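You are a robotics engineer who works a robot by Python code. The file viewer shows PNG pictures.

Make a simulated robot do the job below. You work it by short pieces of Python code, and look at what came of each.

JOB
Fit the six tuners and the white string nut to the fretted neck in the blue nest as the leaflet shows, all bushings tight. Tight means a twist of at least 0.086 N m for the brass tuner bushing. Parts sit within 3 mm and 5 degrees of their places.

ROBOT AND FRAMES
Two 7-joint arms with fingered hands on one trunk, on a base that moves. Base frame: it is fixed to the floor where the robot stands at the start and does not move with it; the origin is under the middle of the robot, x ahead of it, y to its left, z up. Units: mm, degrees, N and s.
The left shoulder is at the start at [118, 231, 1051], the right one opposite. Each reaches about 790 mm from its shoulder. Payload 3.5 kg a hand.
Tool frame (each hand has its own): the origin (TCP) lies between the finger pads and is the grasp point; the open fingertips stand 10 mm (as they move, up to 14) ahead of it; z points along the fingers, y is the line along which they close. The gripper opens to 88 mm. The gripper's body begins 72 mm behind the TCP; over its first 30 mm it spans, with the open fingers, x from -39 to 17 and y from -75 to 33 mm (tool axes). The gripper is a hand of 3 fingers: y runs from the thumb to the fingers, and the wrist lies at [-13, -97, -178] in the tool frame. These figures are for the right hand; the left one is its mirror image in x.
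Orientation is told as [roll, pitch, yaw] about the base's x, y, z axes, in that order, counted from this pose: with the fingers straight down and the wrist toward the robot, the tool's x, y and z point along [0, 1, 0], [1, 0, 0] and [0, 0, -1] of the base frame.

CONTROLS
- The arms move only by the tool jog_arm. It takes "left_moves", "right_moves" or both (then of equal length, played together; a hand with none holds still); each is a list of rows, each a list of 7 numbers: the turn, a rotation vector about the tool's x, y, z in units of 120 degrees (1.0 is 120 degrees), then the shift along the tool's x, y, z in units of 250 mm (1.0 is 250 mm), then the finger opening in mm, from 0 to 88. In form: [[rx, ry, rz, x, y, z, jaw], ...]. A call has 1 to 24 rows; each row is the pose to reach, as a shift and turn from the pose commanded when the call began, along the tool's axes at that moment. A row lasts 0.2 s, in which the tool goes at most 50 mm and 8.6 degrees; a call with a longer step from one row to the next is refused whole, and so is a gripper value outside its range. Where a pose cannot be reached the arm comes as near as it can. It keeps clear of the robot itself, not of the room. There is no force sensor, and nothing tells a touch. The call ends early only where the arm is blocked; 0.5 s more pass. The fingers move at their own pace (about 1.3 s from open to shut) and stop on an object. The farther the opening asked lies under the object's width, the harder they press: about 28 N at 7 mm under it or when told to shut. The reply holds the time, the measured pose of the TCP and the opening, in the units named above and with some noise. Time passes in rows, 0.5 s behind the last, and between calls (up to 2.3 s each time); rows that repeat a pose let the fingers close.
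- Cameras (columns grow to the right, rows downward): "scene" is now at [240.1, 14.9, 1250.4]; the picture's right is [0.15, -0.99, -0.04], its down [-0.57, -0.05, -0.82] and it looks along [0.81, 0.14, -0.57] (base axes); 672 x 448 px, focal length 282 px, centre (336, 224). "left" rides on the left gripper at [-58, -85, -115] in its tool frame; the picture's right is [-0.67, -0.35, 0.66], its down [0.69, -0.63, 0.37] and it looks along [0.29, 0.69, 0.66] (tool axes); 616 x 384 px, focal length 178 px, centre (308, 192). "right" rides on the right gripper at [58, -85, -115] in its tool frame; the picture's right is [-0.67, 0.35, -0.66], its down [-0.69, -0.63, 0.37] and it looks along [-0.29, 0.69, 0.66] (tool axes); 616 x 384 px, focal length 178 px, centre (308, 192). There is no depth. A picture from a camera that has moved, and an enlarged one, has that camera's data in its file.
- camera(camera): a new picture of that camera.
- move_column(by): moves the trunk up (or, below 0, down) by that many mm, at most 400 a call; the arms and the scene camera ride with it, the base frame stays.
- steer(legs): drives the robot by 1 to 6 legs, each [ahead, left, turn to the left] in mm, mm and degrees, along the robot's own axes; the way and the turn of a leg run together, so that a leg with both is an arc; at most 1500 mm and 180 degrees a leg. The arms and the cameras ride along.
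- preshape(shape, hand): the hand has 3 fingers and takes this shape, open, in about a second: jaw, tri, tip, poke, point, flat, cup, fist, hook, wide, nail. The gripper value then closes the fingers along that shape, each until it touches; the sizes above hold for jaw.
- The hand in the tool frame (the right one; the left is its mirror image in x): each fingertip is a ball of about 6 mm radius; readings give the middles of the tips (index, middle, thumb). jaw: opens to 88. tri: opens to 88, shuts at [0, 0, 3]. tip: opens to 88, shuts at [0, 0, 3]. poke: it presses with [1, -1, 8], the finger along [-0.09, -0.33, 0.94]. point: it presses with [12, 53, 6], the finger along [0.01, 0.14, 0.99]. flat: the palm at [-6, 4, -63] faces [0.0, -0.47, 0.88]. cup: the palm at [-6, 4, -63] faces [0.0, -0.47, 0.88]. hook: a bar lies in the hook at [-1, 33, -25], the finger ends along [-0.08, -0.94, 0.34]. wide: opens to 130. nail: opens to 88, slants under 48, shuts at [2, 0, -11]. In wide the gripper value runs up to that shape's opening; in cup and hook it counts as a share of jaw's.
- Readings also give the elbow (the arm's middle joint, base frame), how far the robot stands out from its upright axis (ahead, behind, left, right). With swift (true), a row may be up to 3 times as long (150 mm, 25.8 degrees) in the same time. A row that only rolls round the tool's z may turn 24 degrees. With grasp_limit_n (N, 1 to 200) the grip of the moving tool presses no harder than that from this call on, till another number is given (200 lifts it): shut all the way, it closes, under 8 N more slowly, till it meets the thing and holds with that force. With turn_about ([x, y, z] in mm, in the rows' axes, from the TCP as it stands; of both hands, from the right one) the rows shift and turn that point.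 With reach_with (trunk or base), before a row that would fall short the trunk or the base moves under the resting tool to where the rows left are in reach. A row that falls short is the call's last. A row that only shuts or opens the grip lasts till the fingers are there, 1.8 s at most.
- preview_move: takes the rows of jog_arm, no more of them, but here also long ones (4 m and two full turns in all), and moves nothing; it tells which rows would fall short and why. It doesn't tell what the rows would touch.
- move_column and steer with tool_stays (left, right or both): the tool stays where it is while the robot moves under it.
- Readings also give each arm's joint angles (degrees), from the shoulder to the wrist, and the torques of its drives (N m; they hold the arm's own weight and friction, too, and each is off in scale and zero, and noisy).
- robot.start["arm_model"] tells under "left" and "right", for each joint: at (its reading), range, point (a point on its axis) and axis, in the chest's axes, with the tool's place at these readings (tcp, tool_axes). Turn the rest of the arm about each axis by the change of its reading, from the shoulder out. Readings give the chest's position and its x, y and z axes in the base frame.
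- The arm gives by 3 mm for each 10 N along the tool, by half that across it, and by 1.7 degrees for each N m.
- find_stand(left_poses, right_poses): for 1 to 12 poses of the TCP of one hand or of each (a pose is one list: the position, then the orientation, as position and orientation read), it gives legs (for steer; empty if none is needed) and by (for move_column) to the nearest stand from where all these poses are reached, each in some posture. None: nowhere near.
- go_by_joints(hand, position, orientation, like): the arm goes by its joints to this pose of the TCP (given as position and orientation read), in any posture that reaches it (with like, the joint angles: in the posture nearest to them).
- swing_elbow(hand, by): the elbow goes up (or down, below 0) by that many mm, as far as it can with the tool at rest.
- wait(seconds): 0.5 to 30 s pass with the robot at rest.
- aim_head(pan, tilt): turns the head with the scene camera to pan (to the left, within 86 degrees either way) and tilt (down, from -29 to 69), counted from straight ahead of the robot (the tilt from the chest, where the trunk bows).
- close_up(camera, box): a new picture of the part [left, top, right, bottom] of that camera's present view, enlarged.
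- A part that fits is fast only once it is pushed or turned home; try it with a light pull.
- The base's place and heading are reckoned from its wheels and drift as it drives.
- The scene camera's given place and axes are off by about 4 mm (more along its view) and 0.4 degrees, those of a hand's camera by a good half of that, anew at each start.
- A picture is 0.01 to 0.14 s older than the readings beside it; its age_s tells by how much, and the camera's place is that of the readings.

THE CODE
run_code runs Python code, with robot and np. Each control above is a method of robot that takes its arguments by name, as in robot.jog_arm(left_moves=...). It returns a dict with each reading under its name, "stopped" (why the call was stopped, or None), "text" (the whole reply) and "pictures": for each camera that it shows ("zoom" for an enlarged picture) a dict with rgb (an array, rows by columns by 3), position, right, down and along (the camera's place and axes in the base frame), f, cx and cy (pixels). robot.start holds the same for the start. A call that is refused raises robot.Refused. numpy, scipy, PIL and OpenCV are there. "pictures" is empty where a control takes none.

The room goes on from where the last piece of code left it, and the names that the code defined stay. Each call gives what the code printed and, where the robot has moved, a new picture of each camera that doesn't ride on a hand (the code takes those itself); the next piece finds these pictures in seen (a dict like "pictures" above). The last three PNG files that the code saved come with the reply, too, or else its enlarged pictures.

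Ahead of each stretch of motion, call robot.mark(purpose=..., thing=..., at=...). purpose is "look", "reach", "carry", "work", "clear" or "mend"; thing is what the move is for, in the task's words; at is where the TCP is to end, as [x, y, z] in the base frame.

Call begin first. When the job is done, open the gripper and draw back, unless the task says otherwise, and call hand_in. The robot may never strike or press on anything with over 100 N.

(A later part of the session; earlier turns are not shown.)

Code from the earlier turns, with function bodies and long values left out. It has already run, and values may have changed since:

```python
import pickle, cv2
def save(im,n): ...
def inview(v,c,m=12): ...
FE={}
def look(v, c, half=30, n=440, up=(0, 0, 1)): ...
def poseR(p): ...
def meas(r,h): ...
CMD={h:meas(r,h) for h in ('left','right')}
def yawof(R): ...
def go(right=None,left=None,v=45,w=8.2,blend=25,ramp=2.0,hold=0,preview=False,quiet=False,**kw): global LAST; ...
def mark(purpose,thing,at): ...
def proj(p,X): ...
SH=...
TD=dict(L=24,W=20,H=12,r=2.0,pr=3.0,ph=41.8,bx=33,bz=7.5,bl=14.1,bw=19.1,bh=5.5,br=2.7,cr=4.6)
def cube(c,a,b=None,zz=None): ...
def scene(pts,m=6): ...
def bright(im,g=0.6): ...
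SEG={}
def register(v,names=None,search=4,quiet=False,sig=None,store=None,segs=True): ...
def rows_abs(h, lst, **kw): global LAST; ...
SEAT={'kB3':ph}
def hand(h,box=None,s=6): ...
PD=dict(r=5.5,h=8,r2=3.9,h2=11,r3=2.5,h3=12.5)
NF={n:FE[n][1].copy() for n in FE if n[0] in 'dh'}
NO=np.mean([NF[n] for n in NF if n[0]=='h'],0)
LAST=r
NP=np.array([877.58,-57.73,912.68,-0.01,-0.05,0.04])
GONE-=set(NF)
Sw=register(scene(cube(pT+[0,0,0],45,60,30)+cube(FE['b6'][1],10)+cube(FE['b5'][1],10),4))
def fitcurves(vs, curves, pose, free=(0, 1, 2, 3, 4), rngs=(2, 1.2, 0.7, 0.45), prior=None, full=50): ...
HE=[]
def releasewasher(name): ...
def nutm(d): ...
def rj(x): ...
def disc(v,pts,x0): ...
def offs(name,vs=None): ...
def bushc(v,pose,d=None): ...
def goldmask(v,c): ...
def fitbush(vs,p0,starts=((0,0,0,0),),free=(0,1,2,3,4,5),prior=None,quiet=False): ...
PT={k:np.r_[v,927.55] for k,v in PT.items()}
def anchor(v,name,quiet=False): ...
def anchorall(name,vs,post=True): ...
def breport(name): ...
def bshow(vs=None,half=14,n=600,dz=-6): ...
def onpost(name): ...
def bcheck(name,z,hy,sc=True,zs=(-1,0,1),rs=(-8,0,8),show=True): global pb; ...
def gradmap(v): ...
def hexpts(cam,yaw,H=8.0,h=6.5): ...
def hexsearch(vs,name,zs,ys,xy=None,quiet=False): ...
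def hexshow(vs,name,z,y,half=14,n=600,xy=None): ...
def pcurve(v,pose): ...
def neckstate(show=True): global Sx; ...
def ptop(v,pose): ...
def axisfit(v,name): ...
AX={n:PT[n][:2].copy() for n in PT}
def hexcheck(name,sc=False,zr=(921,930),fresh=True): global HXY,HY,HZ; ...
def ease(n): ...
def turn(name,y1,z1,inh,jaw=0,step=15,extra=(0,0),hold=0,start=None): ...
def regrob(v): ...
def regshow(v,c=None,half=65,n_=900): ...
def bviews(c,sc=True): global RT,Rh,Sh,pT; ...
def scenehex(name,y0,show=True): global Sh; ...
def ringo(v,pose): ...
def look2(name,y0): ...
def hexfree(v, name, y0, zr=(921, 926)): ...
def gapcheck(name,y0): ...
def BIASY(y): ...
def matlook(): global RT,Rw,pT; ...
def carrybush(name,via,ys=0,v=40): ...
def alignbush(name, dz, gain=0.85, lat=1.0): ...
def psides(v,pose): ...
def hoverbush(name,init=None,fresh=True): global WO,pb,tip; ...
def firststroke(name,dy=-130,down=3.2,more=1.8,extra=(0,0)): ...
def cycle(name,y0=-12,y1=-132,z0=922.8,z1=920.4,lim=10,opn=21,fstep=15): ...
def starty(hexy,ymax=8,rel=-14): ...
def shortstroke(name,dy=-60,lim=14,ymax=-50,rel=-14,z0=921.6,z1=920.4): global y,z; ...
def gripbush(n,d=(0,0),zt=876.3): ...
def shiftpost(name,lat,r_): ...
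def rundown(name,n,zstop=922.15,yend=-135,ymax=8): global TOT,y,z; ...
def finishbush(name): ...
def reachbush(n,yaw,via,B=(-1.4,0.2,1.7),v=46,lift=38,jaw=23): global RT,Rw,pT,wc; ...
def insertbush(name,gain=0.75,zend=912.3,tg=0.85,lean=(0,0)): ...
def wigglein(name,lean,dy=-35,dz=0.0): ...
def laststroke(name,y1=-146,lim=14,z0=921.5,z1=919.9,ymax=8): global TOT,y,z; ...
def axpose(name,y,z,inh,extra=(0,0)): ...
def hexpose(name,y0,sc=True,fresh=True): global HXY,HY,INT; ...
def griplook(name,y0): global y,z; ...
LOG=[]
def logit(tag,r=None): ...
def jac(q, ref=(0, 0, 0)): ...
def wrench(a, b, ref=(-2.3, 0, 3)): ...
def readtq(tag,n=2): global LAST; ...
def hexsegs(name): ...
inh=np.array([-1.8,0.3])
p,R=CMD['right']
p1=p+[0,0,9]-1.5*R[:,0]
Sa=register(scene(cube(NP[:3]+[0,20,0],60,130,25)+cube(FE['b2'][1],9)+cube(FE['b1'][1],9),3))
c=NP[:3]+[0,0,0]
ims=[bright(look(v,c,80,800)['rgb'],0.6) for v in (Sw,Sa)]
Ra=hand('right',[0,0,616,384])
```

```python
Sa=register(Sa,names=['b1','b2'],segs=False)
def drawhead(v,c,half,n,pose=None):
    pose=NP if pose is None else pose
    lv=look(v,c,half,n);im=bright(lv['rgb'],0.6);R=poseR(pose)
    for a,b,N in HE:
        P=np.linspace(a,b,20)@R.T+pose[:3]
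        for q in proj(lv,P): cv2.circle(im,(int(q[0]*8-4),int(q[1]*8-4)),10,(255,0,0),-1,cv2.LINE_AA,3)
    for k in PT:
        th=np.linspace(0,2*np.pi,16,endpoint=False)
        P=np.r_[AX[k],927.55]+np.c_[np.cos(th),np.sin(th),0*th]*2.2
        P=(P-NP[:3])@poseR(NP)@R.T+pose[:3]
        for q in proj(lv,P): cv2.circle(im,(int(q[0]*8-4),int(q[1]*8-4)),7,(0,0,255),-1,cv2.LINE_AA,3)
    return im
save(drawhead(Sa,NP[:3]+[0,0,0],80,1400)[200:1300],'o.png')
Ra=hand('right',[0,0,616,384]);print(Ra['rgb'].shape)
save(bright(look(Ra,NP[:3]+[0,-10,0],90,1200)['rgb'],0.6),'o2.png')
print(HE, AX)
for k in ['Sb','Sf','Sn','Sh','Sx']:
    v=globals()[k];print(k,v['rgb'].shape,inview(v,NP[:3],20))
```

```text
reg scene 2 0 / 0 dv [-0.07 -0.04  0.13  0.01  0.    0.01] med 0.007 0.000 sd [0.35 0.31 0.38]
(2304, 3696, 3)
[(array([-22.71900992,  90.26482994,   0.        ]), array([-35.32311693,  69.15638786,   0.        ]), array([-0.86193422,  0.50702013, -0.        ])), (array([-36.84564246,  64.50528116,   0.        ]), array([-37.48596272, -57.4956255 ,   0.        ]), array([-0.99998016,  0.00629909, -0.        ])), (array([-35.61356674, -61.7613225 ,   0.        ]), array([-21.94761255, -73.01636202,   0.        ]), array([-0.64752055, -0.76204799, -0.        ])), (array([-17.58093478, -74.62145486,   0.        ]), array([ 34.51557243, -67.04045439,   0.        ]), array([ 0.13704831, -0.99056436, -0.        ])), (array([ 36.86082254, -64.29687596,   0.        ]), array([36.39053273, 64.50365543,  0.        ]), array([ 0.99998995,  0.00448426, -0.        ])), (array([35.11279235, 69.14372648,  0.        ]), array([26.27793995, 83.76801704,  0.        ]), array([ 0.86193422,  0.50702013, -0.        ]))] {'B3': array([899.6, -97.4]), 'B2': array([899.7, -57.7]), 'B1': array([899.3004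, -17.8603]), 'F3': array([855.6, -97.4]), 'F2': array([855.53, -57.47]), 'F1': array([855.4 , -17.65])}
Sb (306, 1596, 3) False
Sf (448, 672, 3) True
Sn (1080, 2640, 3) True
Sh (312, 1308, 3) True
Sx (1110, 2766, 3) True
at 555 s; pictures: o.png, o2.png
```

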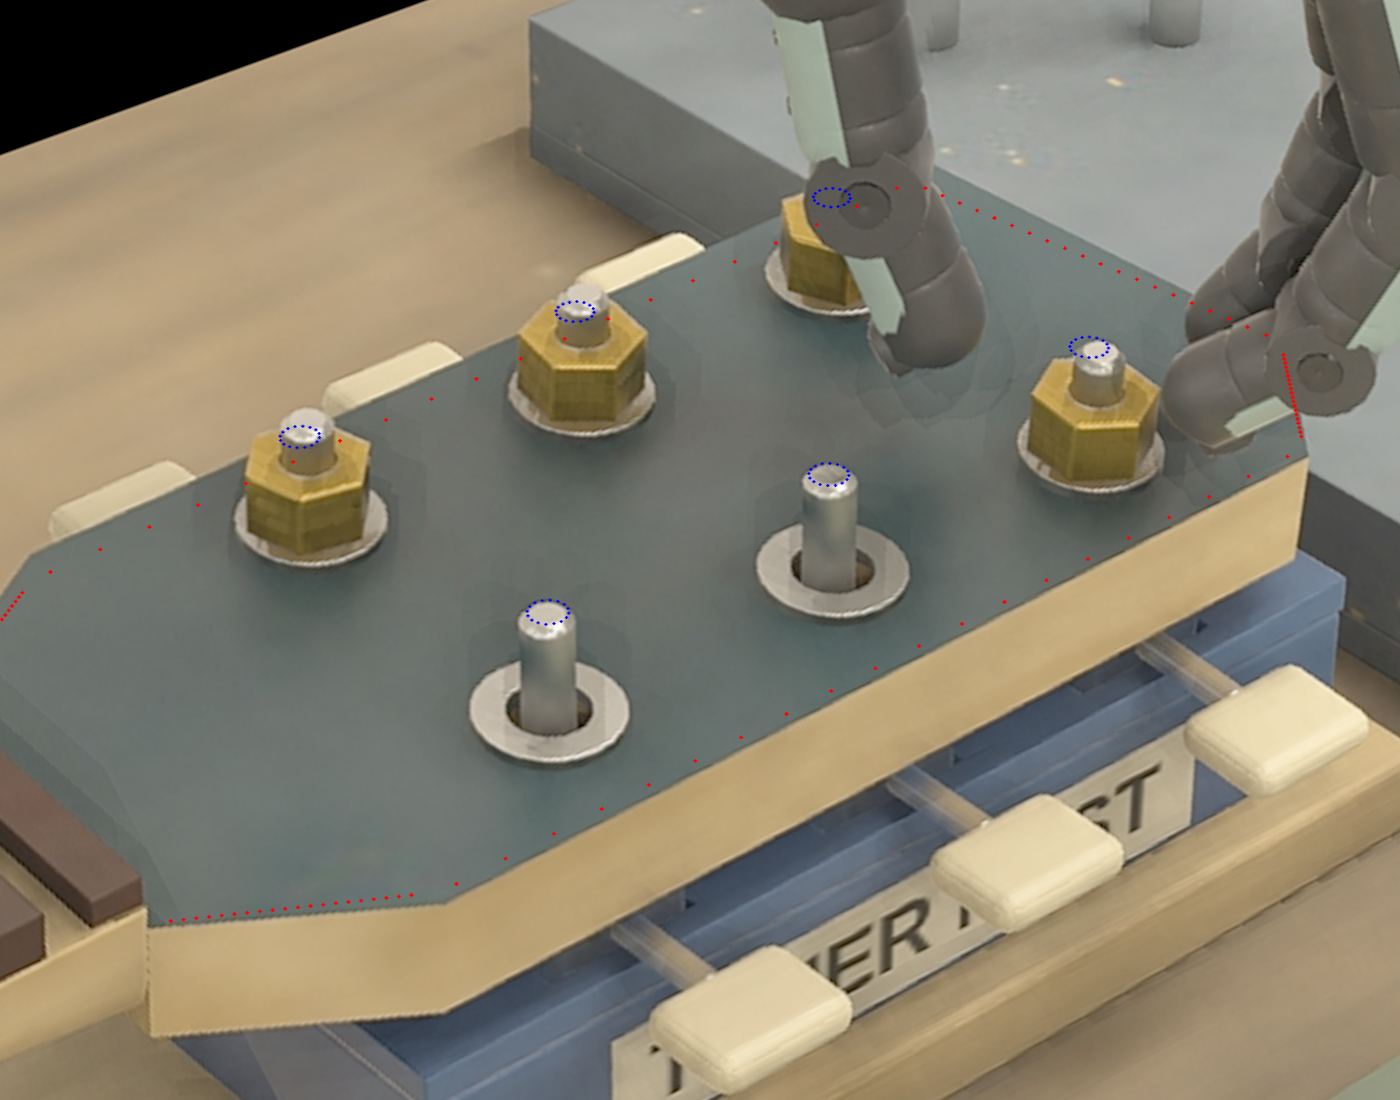

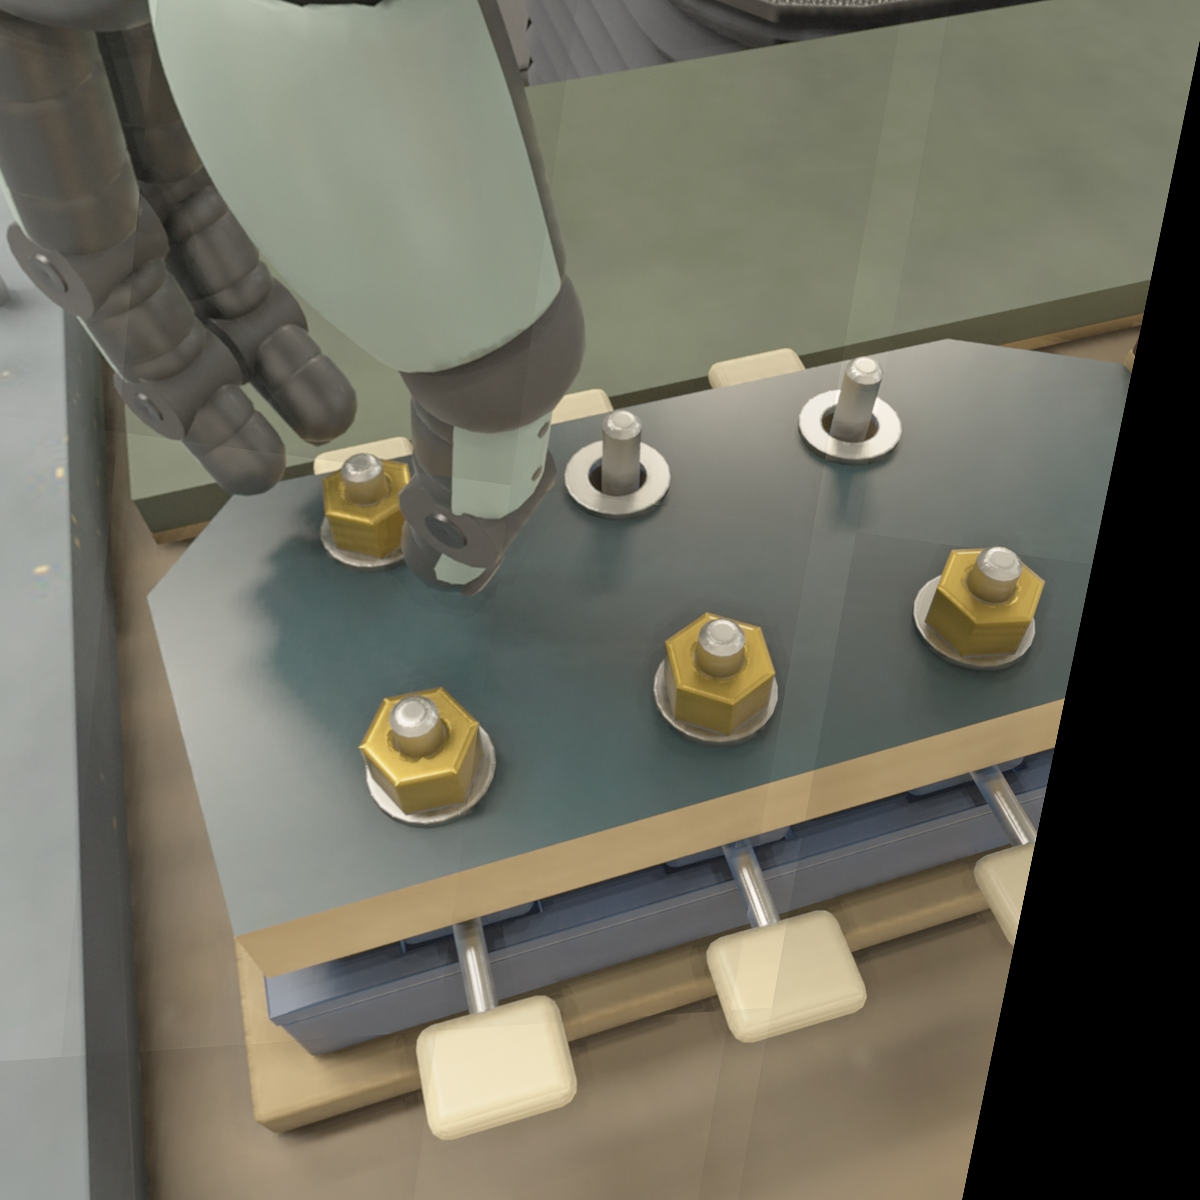

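```python
def headc(v,pose):
    P=[];T=[]
    for a,b,N in HE:
        n=int(np.linalg.norm(b-a)/2.5);P.append(np.linspace(a,b,n));T.append(np.repeat(((b-a)/np.linalg.norm(b-a))[None],n,0))
    for k in ('B1','B2','B3','F3'):
        p,t=ptop(v,np.r_[AX[k],927.55]);P.append((p+np.r_[AX[k],927.55]-NP[:3])[::2]);T.append(t[::2])
    return np.concatenate(P),np.concatenate(T)
for r0 in (-2,-3,-4):
    q,sc=fitcurves([Sa],headc,NP+[0,0,1,0,r0,0],free=(0,1,2,3,4,5),rngs=(1.5,1.0,0.6,0.45),full=30)
    print((q-NP).round(2),sc)
save(drawhead(Sa,NP[:3]+[0,0,0],80,1400,q)[200:1300],'o.png')
```

```text
[-2.45  1.41  3.17  0.15 -3.95  0.3 ] [0.77]
[-2.43  1.4   3.15  0.15 -3.95  0.3 ] [0.77]
[-2.44  1.4   3.16  0.15 -3.95  0.3 ] [0.76]
at 555 s; pictures: o.png
```

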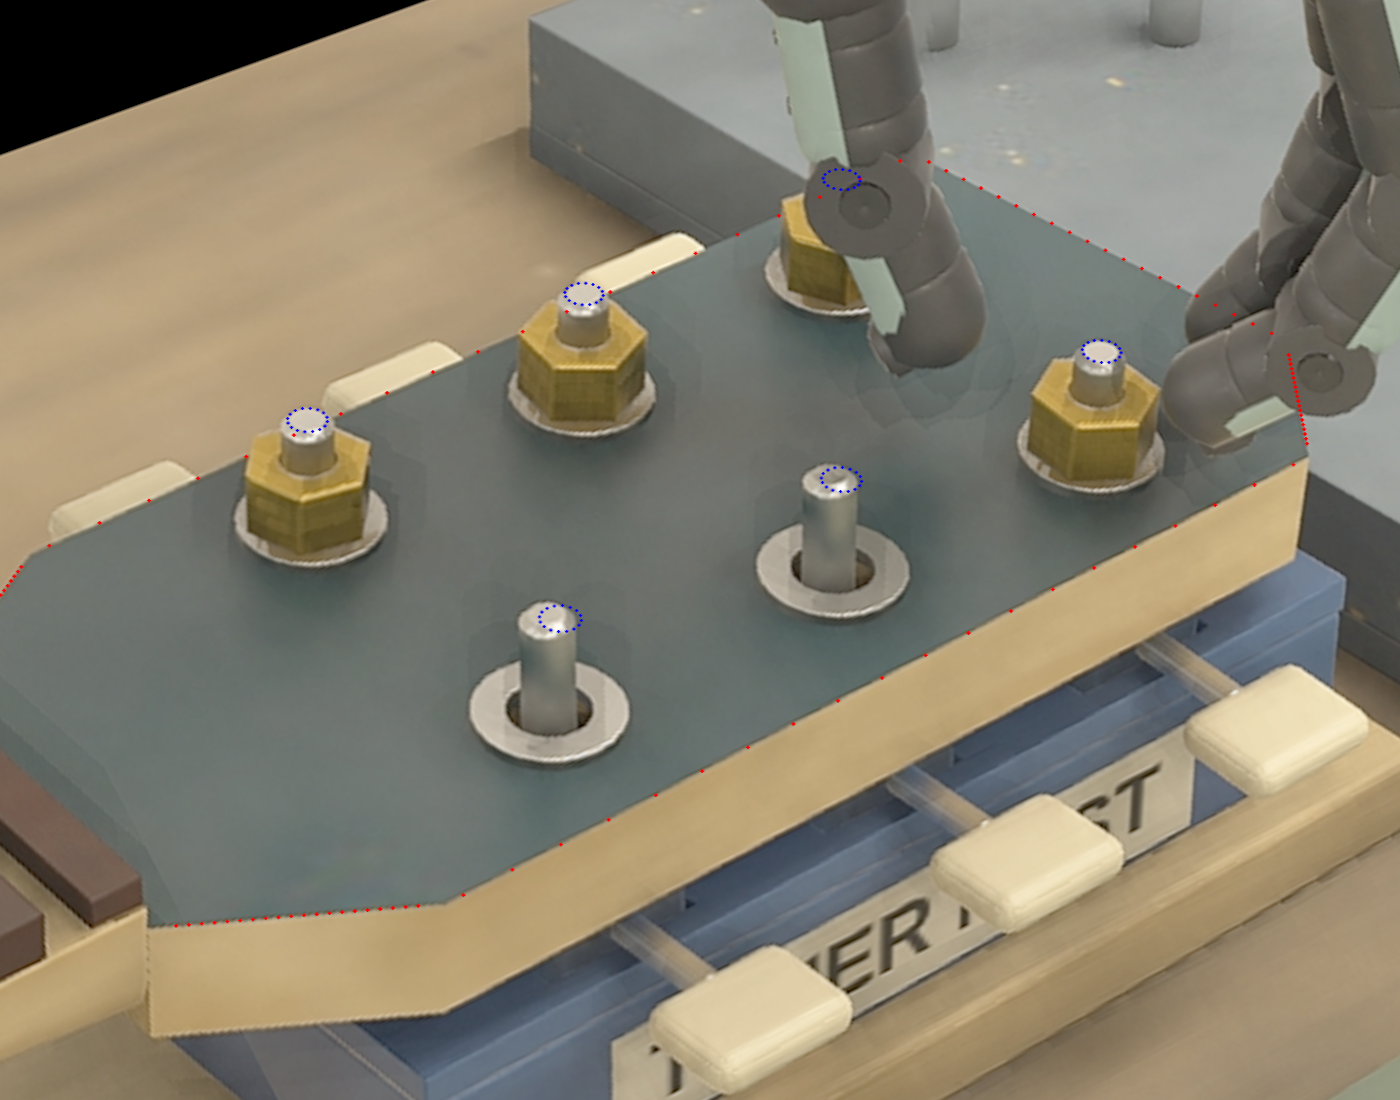

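```python
ims=[bright(look(Ra,np.array([912,v_,892.]),26,800)['rgb'],0.42) for v_ in (-97,-57)]
save(np.hstack(ims),'o.png')
ims=[bright(look(Sa,np.array([842,v_,892.]),26,800)['rgb'],0.42) for v_ in (-57,-97)]
save(np.hstack(ims),'o2.png')
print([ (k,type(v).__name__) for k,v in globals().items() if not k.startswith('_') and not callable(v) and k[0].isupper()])
print(FE['kB2'],SH.keys())
```

```text
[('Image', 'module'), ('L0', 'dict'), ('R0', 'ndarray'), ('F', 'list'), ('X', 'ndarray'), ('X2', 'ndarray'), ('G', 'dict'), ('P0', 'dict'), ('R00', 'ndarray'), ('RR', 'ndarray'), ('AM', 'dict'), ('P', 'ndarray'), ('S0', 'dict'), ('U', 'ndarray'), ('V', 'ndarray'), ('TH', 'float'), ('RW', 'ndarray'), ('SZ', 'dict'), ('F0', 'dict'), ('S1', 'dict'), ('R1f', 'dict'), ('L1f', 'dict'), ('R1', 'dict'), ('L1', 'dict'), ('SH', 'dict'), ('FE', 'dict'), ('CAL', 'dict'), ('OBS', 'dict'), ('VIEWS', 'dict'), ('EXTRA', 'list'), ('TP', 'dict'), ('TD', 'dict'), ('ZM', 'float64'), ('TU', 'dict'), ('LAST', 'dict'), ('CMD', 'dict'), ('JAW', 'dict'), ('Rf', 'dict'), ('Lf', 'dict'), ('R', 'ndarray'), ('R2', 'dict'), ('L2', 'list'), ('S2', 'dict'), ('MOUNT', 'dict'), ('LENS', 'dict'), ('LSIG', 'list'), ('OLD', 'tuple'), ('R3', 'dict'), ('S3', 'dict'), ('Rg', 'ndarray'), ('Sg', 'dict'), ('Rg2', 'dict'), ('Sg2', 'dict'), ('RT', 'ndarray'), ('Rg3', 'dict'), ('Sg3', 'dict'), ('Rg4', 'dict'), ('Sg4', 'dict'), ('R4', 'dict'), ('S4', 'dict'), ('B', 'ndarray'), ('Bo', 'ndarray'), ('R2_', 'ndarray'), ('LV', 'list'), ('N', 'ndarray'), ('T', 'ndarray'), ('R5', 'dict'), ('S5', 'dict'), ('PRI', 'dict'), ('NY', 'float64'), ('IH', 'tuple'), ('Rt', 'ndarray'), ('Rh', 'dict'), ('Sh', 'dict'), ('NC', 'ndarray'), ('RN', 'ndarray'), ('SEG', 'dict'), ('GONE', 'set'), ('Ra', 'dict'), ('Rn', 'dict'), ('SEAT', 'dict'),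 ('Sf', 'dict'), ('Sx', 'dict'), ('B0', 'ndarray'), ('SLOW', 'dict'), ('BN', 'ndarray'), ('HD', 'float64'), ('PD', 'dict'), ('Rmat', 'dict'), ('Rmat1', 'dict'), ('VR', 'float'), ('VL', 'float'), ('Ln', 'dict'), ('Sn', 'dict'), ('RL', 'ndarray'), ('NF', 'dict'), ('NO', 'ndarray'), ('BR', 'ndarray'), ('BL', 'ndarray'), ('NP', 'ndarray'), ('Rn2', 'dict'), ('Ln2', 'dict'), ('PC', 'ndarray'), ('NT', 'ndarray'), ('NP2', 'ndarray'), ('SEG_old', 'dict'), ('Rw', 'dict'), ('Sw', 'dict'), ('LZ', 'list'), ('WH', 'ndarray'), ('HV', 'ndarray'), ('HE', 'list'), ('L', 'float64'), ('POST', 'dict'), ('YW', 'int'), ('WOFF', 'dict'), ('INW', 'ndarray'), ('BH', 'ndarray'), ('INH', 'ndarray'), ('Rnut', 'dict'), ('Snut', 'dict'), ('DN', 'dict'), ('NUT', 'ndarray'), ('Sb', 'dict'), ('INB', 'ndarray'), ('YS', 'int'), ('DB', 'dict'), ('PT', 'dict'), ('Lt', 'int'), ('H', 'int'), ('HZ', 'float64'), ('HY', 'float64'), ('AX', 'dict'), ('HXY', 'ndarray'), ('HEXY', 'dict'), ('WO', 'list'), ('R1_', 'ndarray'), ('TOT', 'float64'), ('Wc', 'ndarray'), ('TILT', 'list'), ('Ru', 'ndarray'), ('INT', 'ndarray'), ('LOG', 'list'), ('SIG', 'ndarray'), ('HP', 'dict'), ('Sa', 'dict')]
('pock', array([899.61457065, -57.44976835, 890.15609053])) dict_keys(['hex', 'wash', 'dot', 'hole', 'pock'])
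at 555 s; pictures: o.png, o2.png
```

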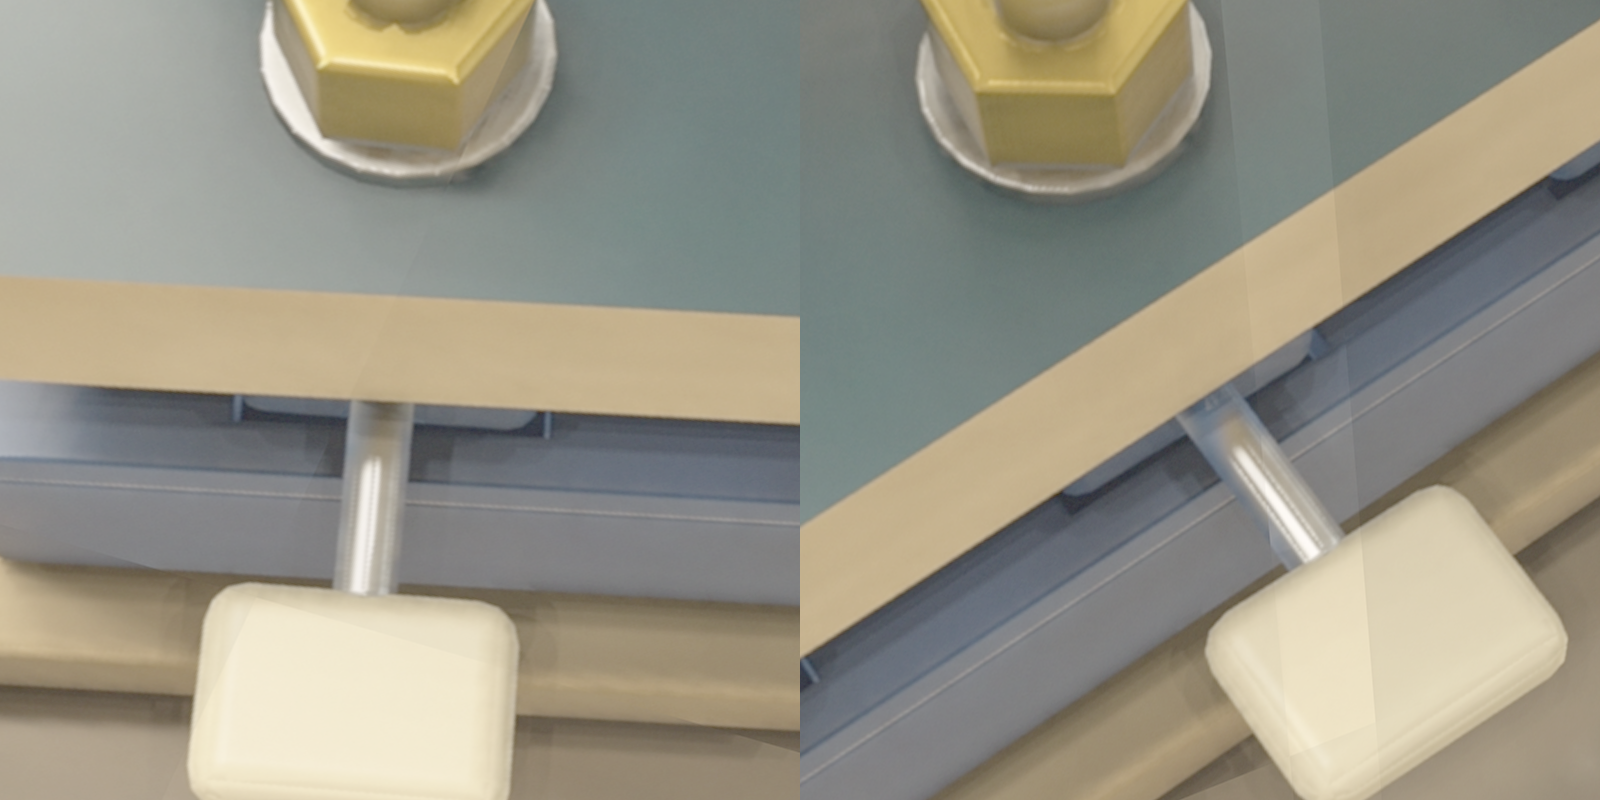

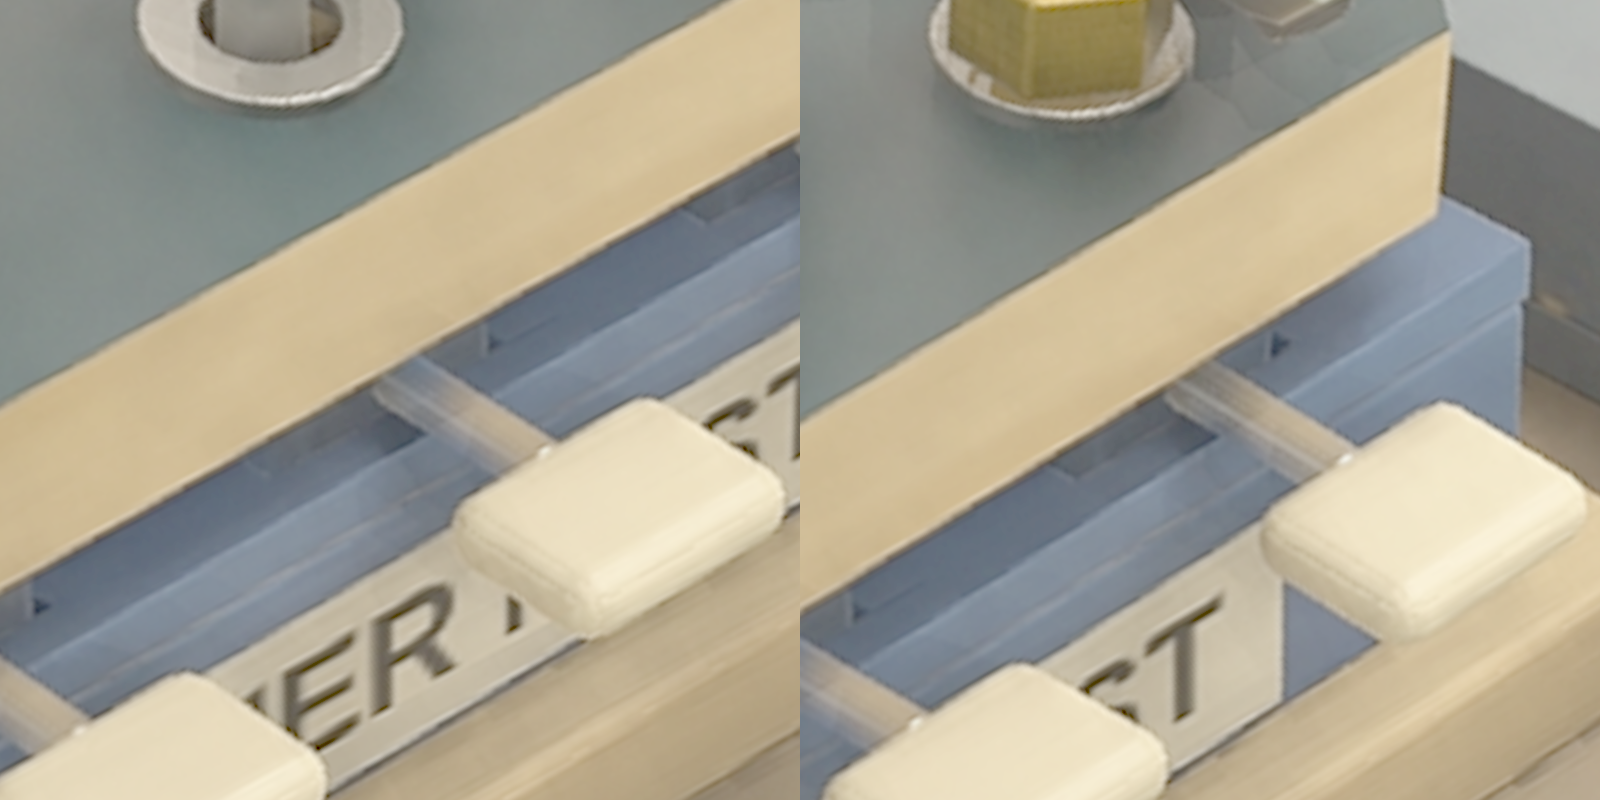

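```python
print(TD);print(PD);print(SEAT);print({k:FE[k][1].round(2) for k in FE if k[0]=='k'})
print(SEG['kB2_0']['P'][[0,-1]],SEG['kB2_1']['P'][[0,-1]],SEG['kB2_2']['P'][[0,-1]],SEG['kB2_3']['P'][[0,-1]])
print(NF,NO)
save(bright(look(Sa,np.array([877,120,905.]),150,1200)['rgb'],0.6),'o.png')
```

```text
{'L': 24, 'W': 20, 'H': 12, 'r': 2.0, 'pr': 3.0, 'ph': 41.8, 'bx': 33, 'bz': 7.5, 'bl': 14.1, 'bw': 19.1, 'bh': 5.5, 'br': 2.7, 'cr': 4.6}
{'r': 5.5, 'h': 8, 'r2': 3.9, 'h2': 11, 'r3': 2.5, 'h3': 12.5}
{'kB3': array([899.7634104 , -97.62472341, 885.75609053,   0.        ,   0.        ,   0.29281077]), 'kB2': array([899.25603567, -57.62722037, 885.75609053,   0.        ,   0.        ,   0.16109607]), 'kF3': array([856.2129715 , -97.05651831, 885.75609053,   0.        ,   0.        , 179.83515369]), 'kF2': array([856.02229623, -57.87715279, 885.75609053,   0.        ,   0.        , 179.85908622]), 'kB1': array([899.12468755, -17.66282262, 885.75609053,   0.        ,   0.        ,   0.03818921]), 'kF1': array([855.88564135, -17.91813909, 885.75609053,   0.        ,   0.        , 179.90296871])}
{'kB1': array([899.47, -17.47, 890.16]), 'kB2': array([899.61, -57.45, 890.16]), 'kB3': array([899.73, -97.43, 890.16]), 'kF1': array([855.52, -17.54, 890.16]), 'kF2': array([855.63, -57.51, 890.16]), 'kF3': array([855.71, -97.45, 890.16])}
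[[911.99944514 -66.41550781 890.15609053]
 [911.94960139 -48.41557682 890.15609053]] [[887.27953992 -66.48395989 890.15609053]
 [887.22969616 -48.4840289  890.15609053]] [[888.58592498 -47.12026815 890.15609053]
 [910.58584063 -47.059348   890.15609053]] [[888.64330067 -67.84018871 890.15609053]
 [910.64321633 -67.77926856 890.15609053]]
{'d0': array([1016.44651838,  459.93888394,  903.99413204]), 'd1': array([1016.51214732,  433.53674765,  903.99413204]), 'd2': array([1016.55411327,  403.8771453 ,  903.99413204]), 'd3': array([1026.6630302 ,  352.48688542,  903.99413204]), 'd4': array([1006.69853868,  352.46494851,  903.99413204]), 'd5': array([1016.79619257,  291.32480221,  903.99413204]), 'd6': array([1016.89689227,  244.27970402,  903.99413204]), 'd7': array([1017.00608931,  191.43454515,  903.99413204]), 'd8': array([1017.12127393,  132.18531682,  903.99413204]), 'hB1': array([1039.42457017,  -16.96297402,  894.83930056]), 'hB2': array([1039.4922808 ,  -56.89709289,  894.83930056]), 'hB3': array([1039.57987659,  -96.85682043,  894.83930056]), 'hF1': array([995.61466078, -17.14709044, 894.83930056]), 'hF2': array([995.68943149, -57.10788826, 894.83930056]), 'hF3': array([995.76558088, -97.05062275, 894.83930056])} [1017.59440012  -57.00374813  894.83930056]
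at 555 s; pictures: o.png
```

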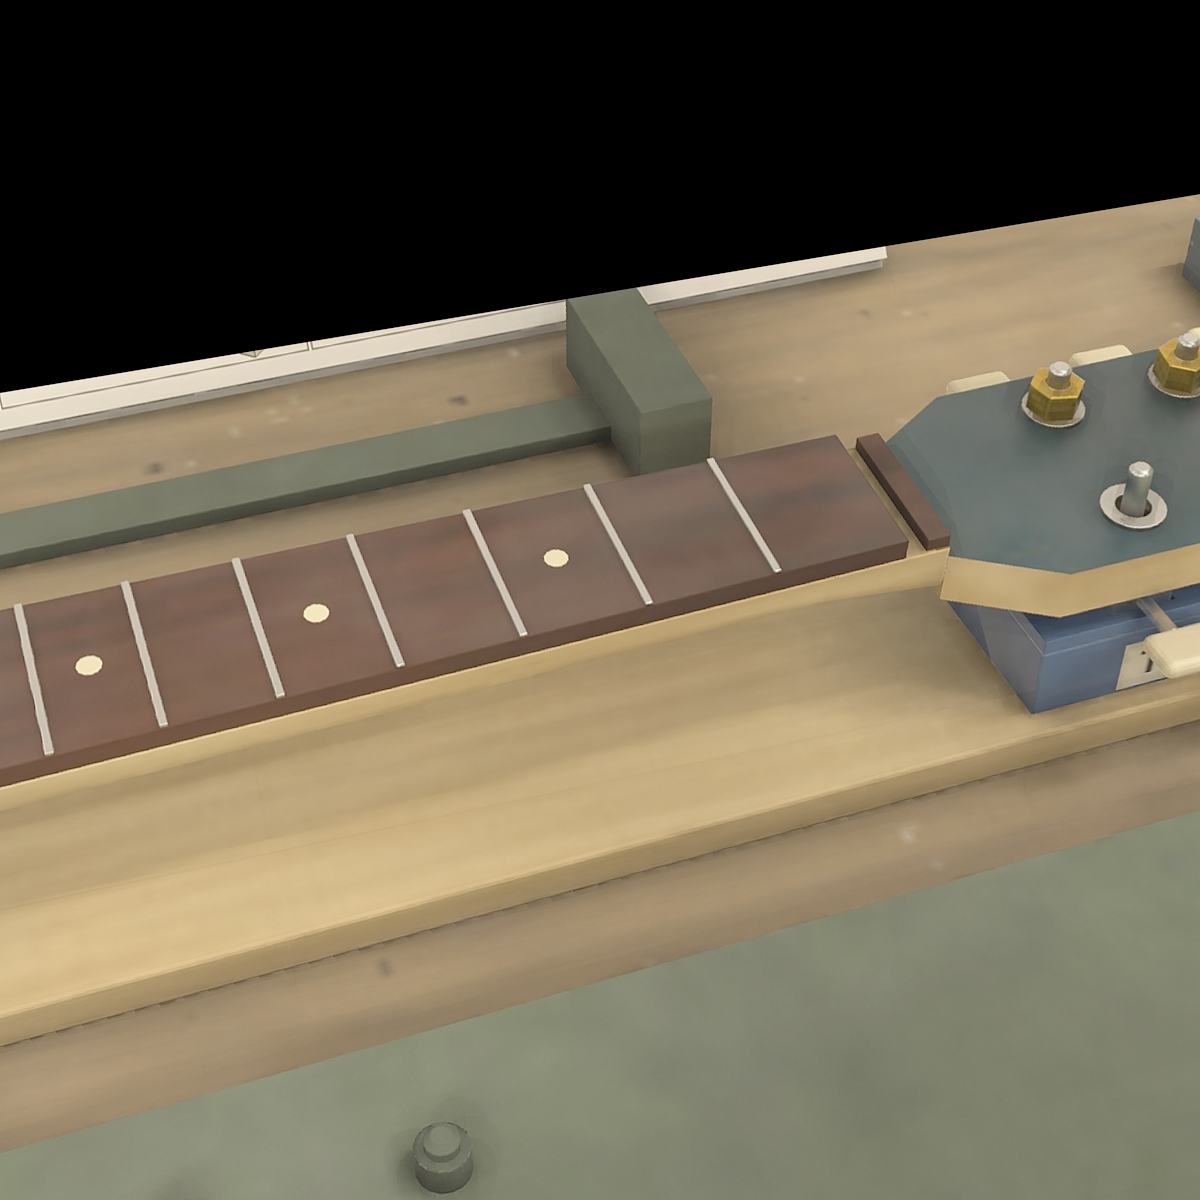

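```python
AX['B2s']=np.array([897.6,-57.2]);PT['B2s']=np.r_[AX['B2s'],931.1]
p0,R0=CMD['right']
pe,Re=axpose('B2s',-87.5,924.2,inh)
mark('mend','fretted neck',pe)
print(pe)
go(right=[(p0+[0,0,20],-143,21),(pe+[0,0,23],-89,21),(pe,-87.5,21)],v=30,blend=10,ramp=0.8)
Sa=register(scene(cube(NP[:3]+[0,20,0],60,130,25)+cube(FE['b2'][1],9)+cube(FE['b1'][1],9),3),names=['b1','b2'],segs=False)
Ra=hand('right',[40,0,460,384])
print(meas(LAST,'right')[0],LAST['right_fingertips'])
c=np.r_[AX['B2s'],922]
save(np.hstack([bright(look(v,c,30,750)['rgb'],0.6) for v in (Sa,Ra)]),'o.png')
```

```text
[901.23004634 -57.52177064 924.2       ]
right t 557.6 p [900.11 -58.   926.1 ] yaw -87.7 err [-1.12 -0.48  1.9 ] [-0.1   0.1  -0.15] open 21.8 
reg scene 2 0 / 0 dv [-0.03 -0.04  0.08  0.01 -0.    0.  ] med 0.004 0.000 sd [0.35 0.31 0.38]
[900.10908703 -58.00173663 926.1       ] [[6.8, 17.4, 2.9], [-7.4, 16.8, 3.3], [-0.1, -16.6, 2.7]]
at 558 s; pictures: scene, o.png
```

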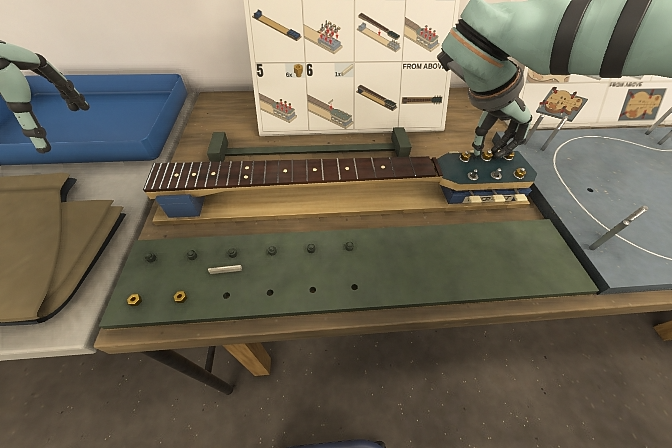

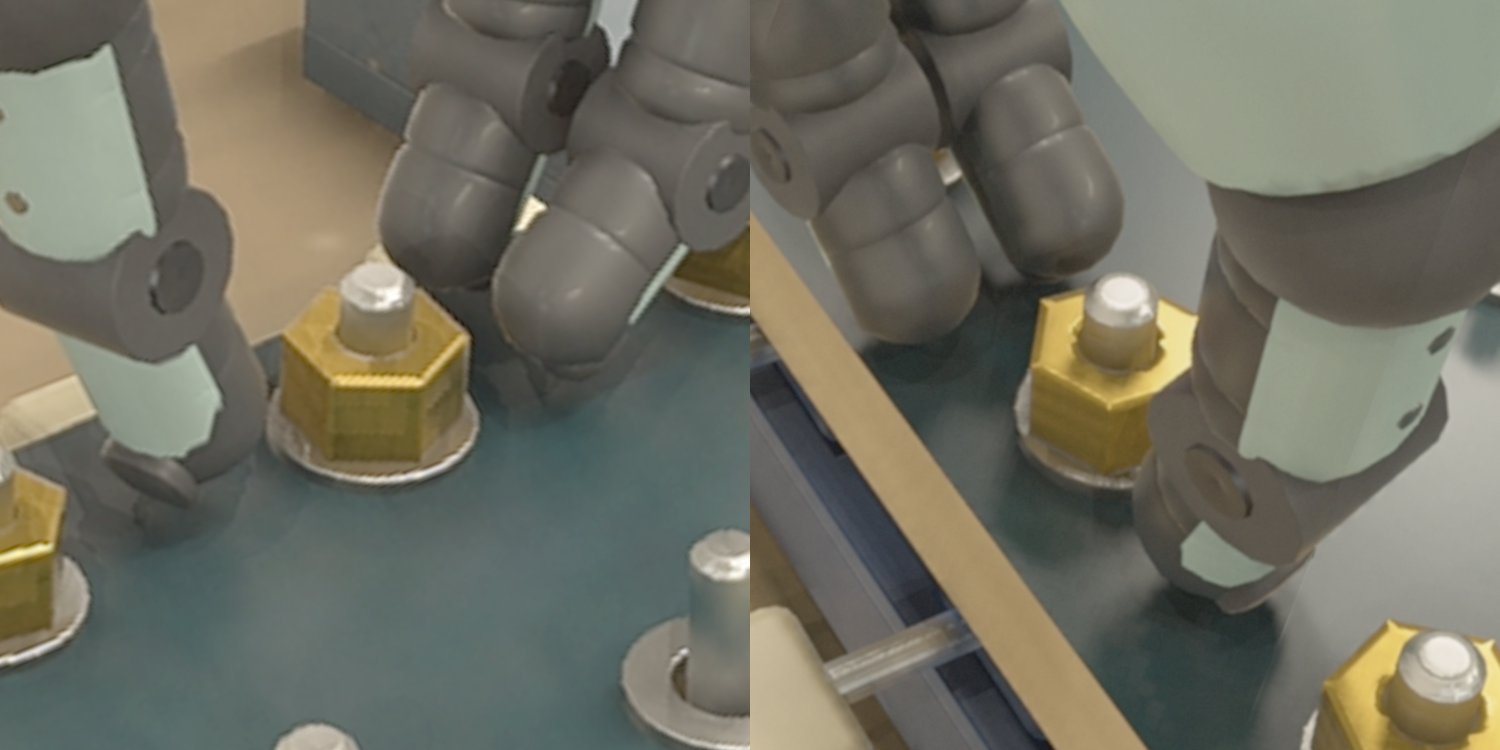

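```python
p0,R0=CMD['right']
pa=p0+[-0.2,0.3,-1.0]
mark('mend','fretted neck',pa+[-1.2,0,-2.6])
rows_abs('right',[(pa,None,20),(pa,None,0),(pa+[-0.7,0,-1.2],None,0),(pa+[-1.2,0,-2.6],None,0)],grasp_limit_n=11)
def neckfit(st=(-3.5,-2,0),show=True):
    global Sa
    Sa=register(scene(cube(NP[:3]+[0,20,0],60,130,25)+cube(FE['b2'][1],9)+cube(FE['b1'][1],9)+cube(FE['d7'][1],6),3),names=[n for n in ('b1','b2') if n not in GONE] or None,segs=False)
    out=[]
    for r0 in st:
        s=np.radians(-r0)
        q,sc=fitcurves([Sa],headc,NP+[-27*s,0,34*s,0,r0,0],free=(0,2,3,4,5),rngs=(1.2,0.8,0.6,0.45),full=30);out.append((sc[0],q));print((q-NP).round(2),sc)
    q=max(out,key=lambda x:x[0])[1]
    if show: save(drawhead(Sa,NP[:3]+[0,0,0],80,1400)[200:1300],'o.png')
    return q
q=neckfit();print(LAST['right_fingertips'])
```

```text
right t 559.3 p [898.66 -55.73 925.4 ] yaw -87.9 err [-1.17  1.49  4.8 ] [-0.2  -0.11 -0.35] open 3.4 
reg scene 2 0 / 0 dv [-0.04  0.03  0.11  0.01 -0.    0.01] med 0.004 0.000 sd [0.35 0.31 0.38]
[-0.87  0.    1.6  -0.97 -1.99 -0.81] [0.41]
[ 0.06  0.   -0.34  0.22 -0.38  0.34] [0.63]
[ 0.07  0.   -0.35  0.21 -0.38  0.33] [0.64]
[[6.4, 5.3, 2.7], [-7.7, 8.2, 3.7], [1.4, -4.9, 1.2]]
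at 559 s; pictures: scene, o.png
```

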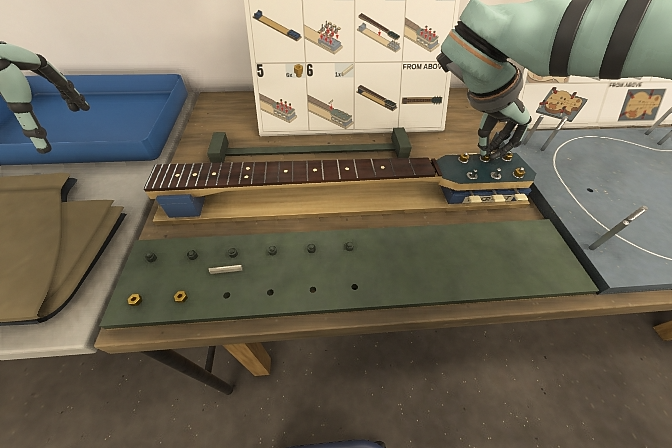

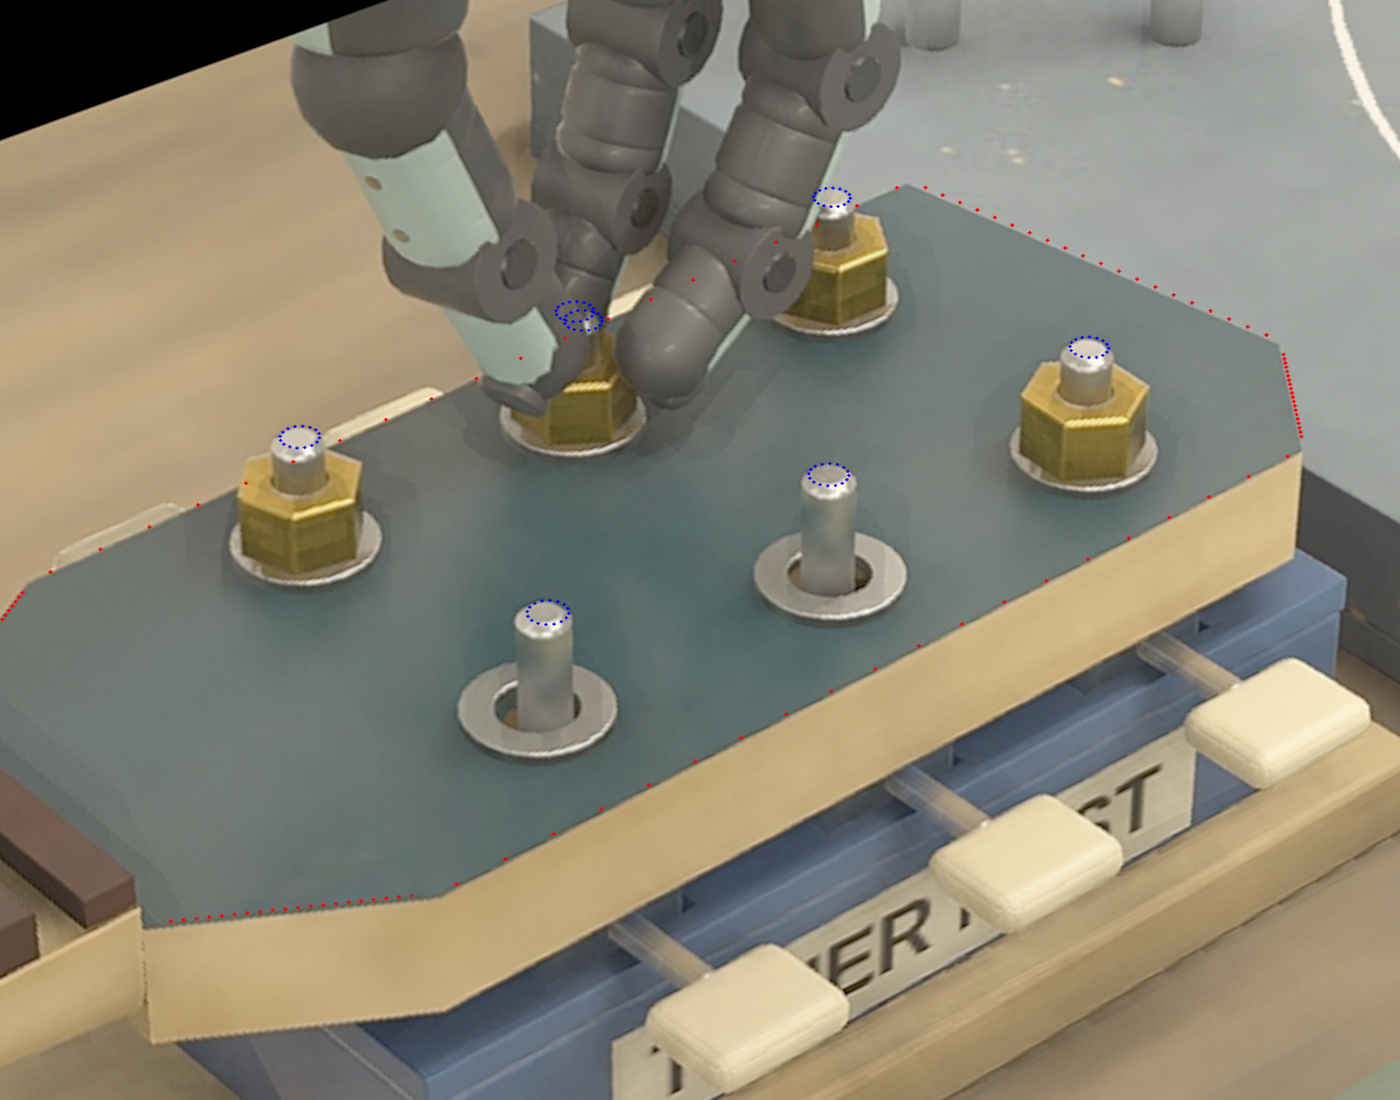

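```python
AX.pop('B2s');PT.pop('B2s')
p0,R0=CMD['right']
pe,Re=axpose('B2',-87.5,919.9,inh,extra=(-0.6,0));print(p0,pe)
mark('reach','brass tuner bushing',pe)
rows_abs('right',[(p0+[0.3,-0.2,2.2],None,10),(p0+[0.3,-0.2,2.2],None,21),(pe+[0,0,1],Re,21),(pe,Re,21)])
F=hexpose('B2',-101.5)
```

```text
[899.83004634 -57.22177064 920.6       ] [902.73004634 -58.02177064 919.9       ]
right t 560.8 p [900.73 -58.6  922.3 ] yaw -87.8 err [-2.   -0.57  2.4 ] [-0.1   0.1  -0.25] open 20.7 
reg 0 [-0.75 -0.69 -0.17 -0.04 -0.09 -0.1 ] [0.14 0.2  0.19]
bias [[-1.74, -0.82, 2.28], [-0.14, 0.01, -0.35]]
scene axis [899.34 -57.58] yaw -94.5 score 750
right axis [899.12 -57.94] yaw -88.0 score 551
tcp [900.99 -58.85 922.18] hand yaw -87.8 axis (z 919.5) in tool [-1.84 -0.98  2.68] open 20.7 [[7.4, 16.8, 4.5], [-7.2, 16.1, 3.2], [-0.6, -16.8, 2.8]]
at 561 s; pictures: scene, o.png
```

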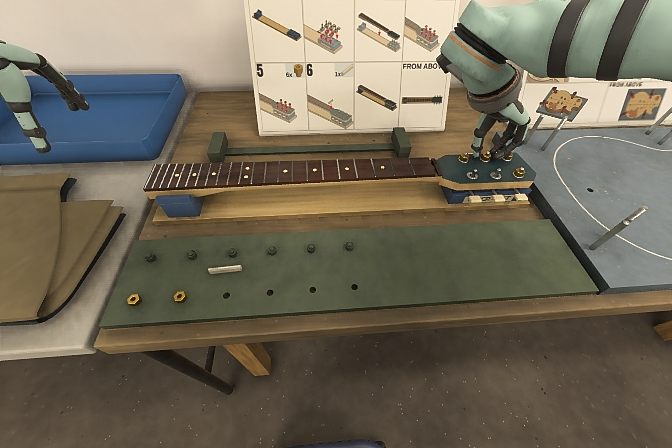

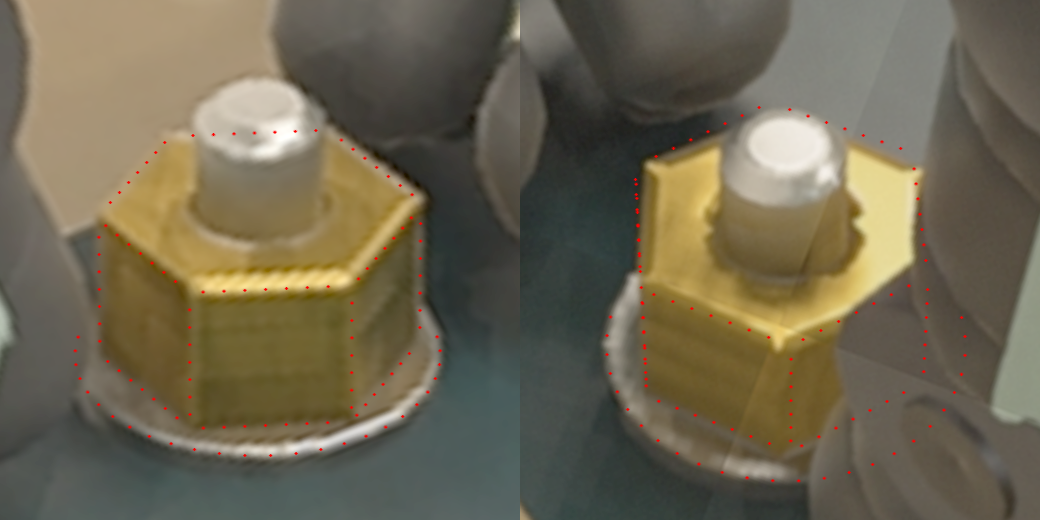

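```python
def twist(name,dy,lim=13,z=None,extra=(0,0),dz=-0.4,step=9):
    p0,R0=CMD['right'];y0=yawof(R0);z=p0[2] if z is None else z
    pa,Ra_=axpose(name,y0,z,inh,extra)
    rows=[(pa,Ra_,19),(pa,Ra_,0)]+turn(name,y0+dy,z+dz,inh,jaw=0,step=step,extra=extra,start=(pa,Ra_))
    mark('work','brass tuner bushing',rows[-1][0])
    return rows_abs('right',rows,grasp_limit_n=lim)
twist('B2',-55,13,z=919.3,extra=(-0.7,0.6))
logit('B2g');gB2=LOG[-1:]
print(LAST['right_joint torques'],LAST['right_fingertips'])
for k in range(3):
    r=robot.camera(camera='left');print({k:r[k] for k in r if 'torq' in k and 'right' in k}, r.get('time'))
griplook('B2',-130)
```

```text
right t 563.7 p [902.69 -58.73 923.4 ] yaw -142.2 err [0.43 0.38 4.5 ] [-0.18 -0.26  0.25] open 3.7 
[15.17, 1.88, 2.24, -1.67, 0.57, 1.01, -0.07] [[5.9, 0.2, 1.8], [-8.7, 9.7, 3.8], [-5.1, -2.8, 0.6]]
{} None
{} None
{} None
scene axis [899.91 -58.26] 0.42 hex z 921.15 yaw -101 score 133 open 3.7 [[5.9, 0.2, 1.8], [-8.7, 9.7, 3.8], [-5.1, -2.8, 0.6]]
reg 0 [-1.01  0.11  0.49 -0.1   0.02 -0.17] [0.18 0.23 0.2 ]
bias [[-1.13, 0.98, 4.42], [-0.28, -0.24, 0.08]]
tcp [901.14 -58.12 923.32] yaw -142.42 axis in tool [-1.23  0.88  3.81] torques [15.17, 1.88, 2.24, -1.67, 0.57, 1.01, -0.07]
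at 564 s; pictures: scene, o.png
```

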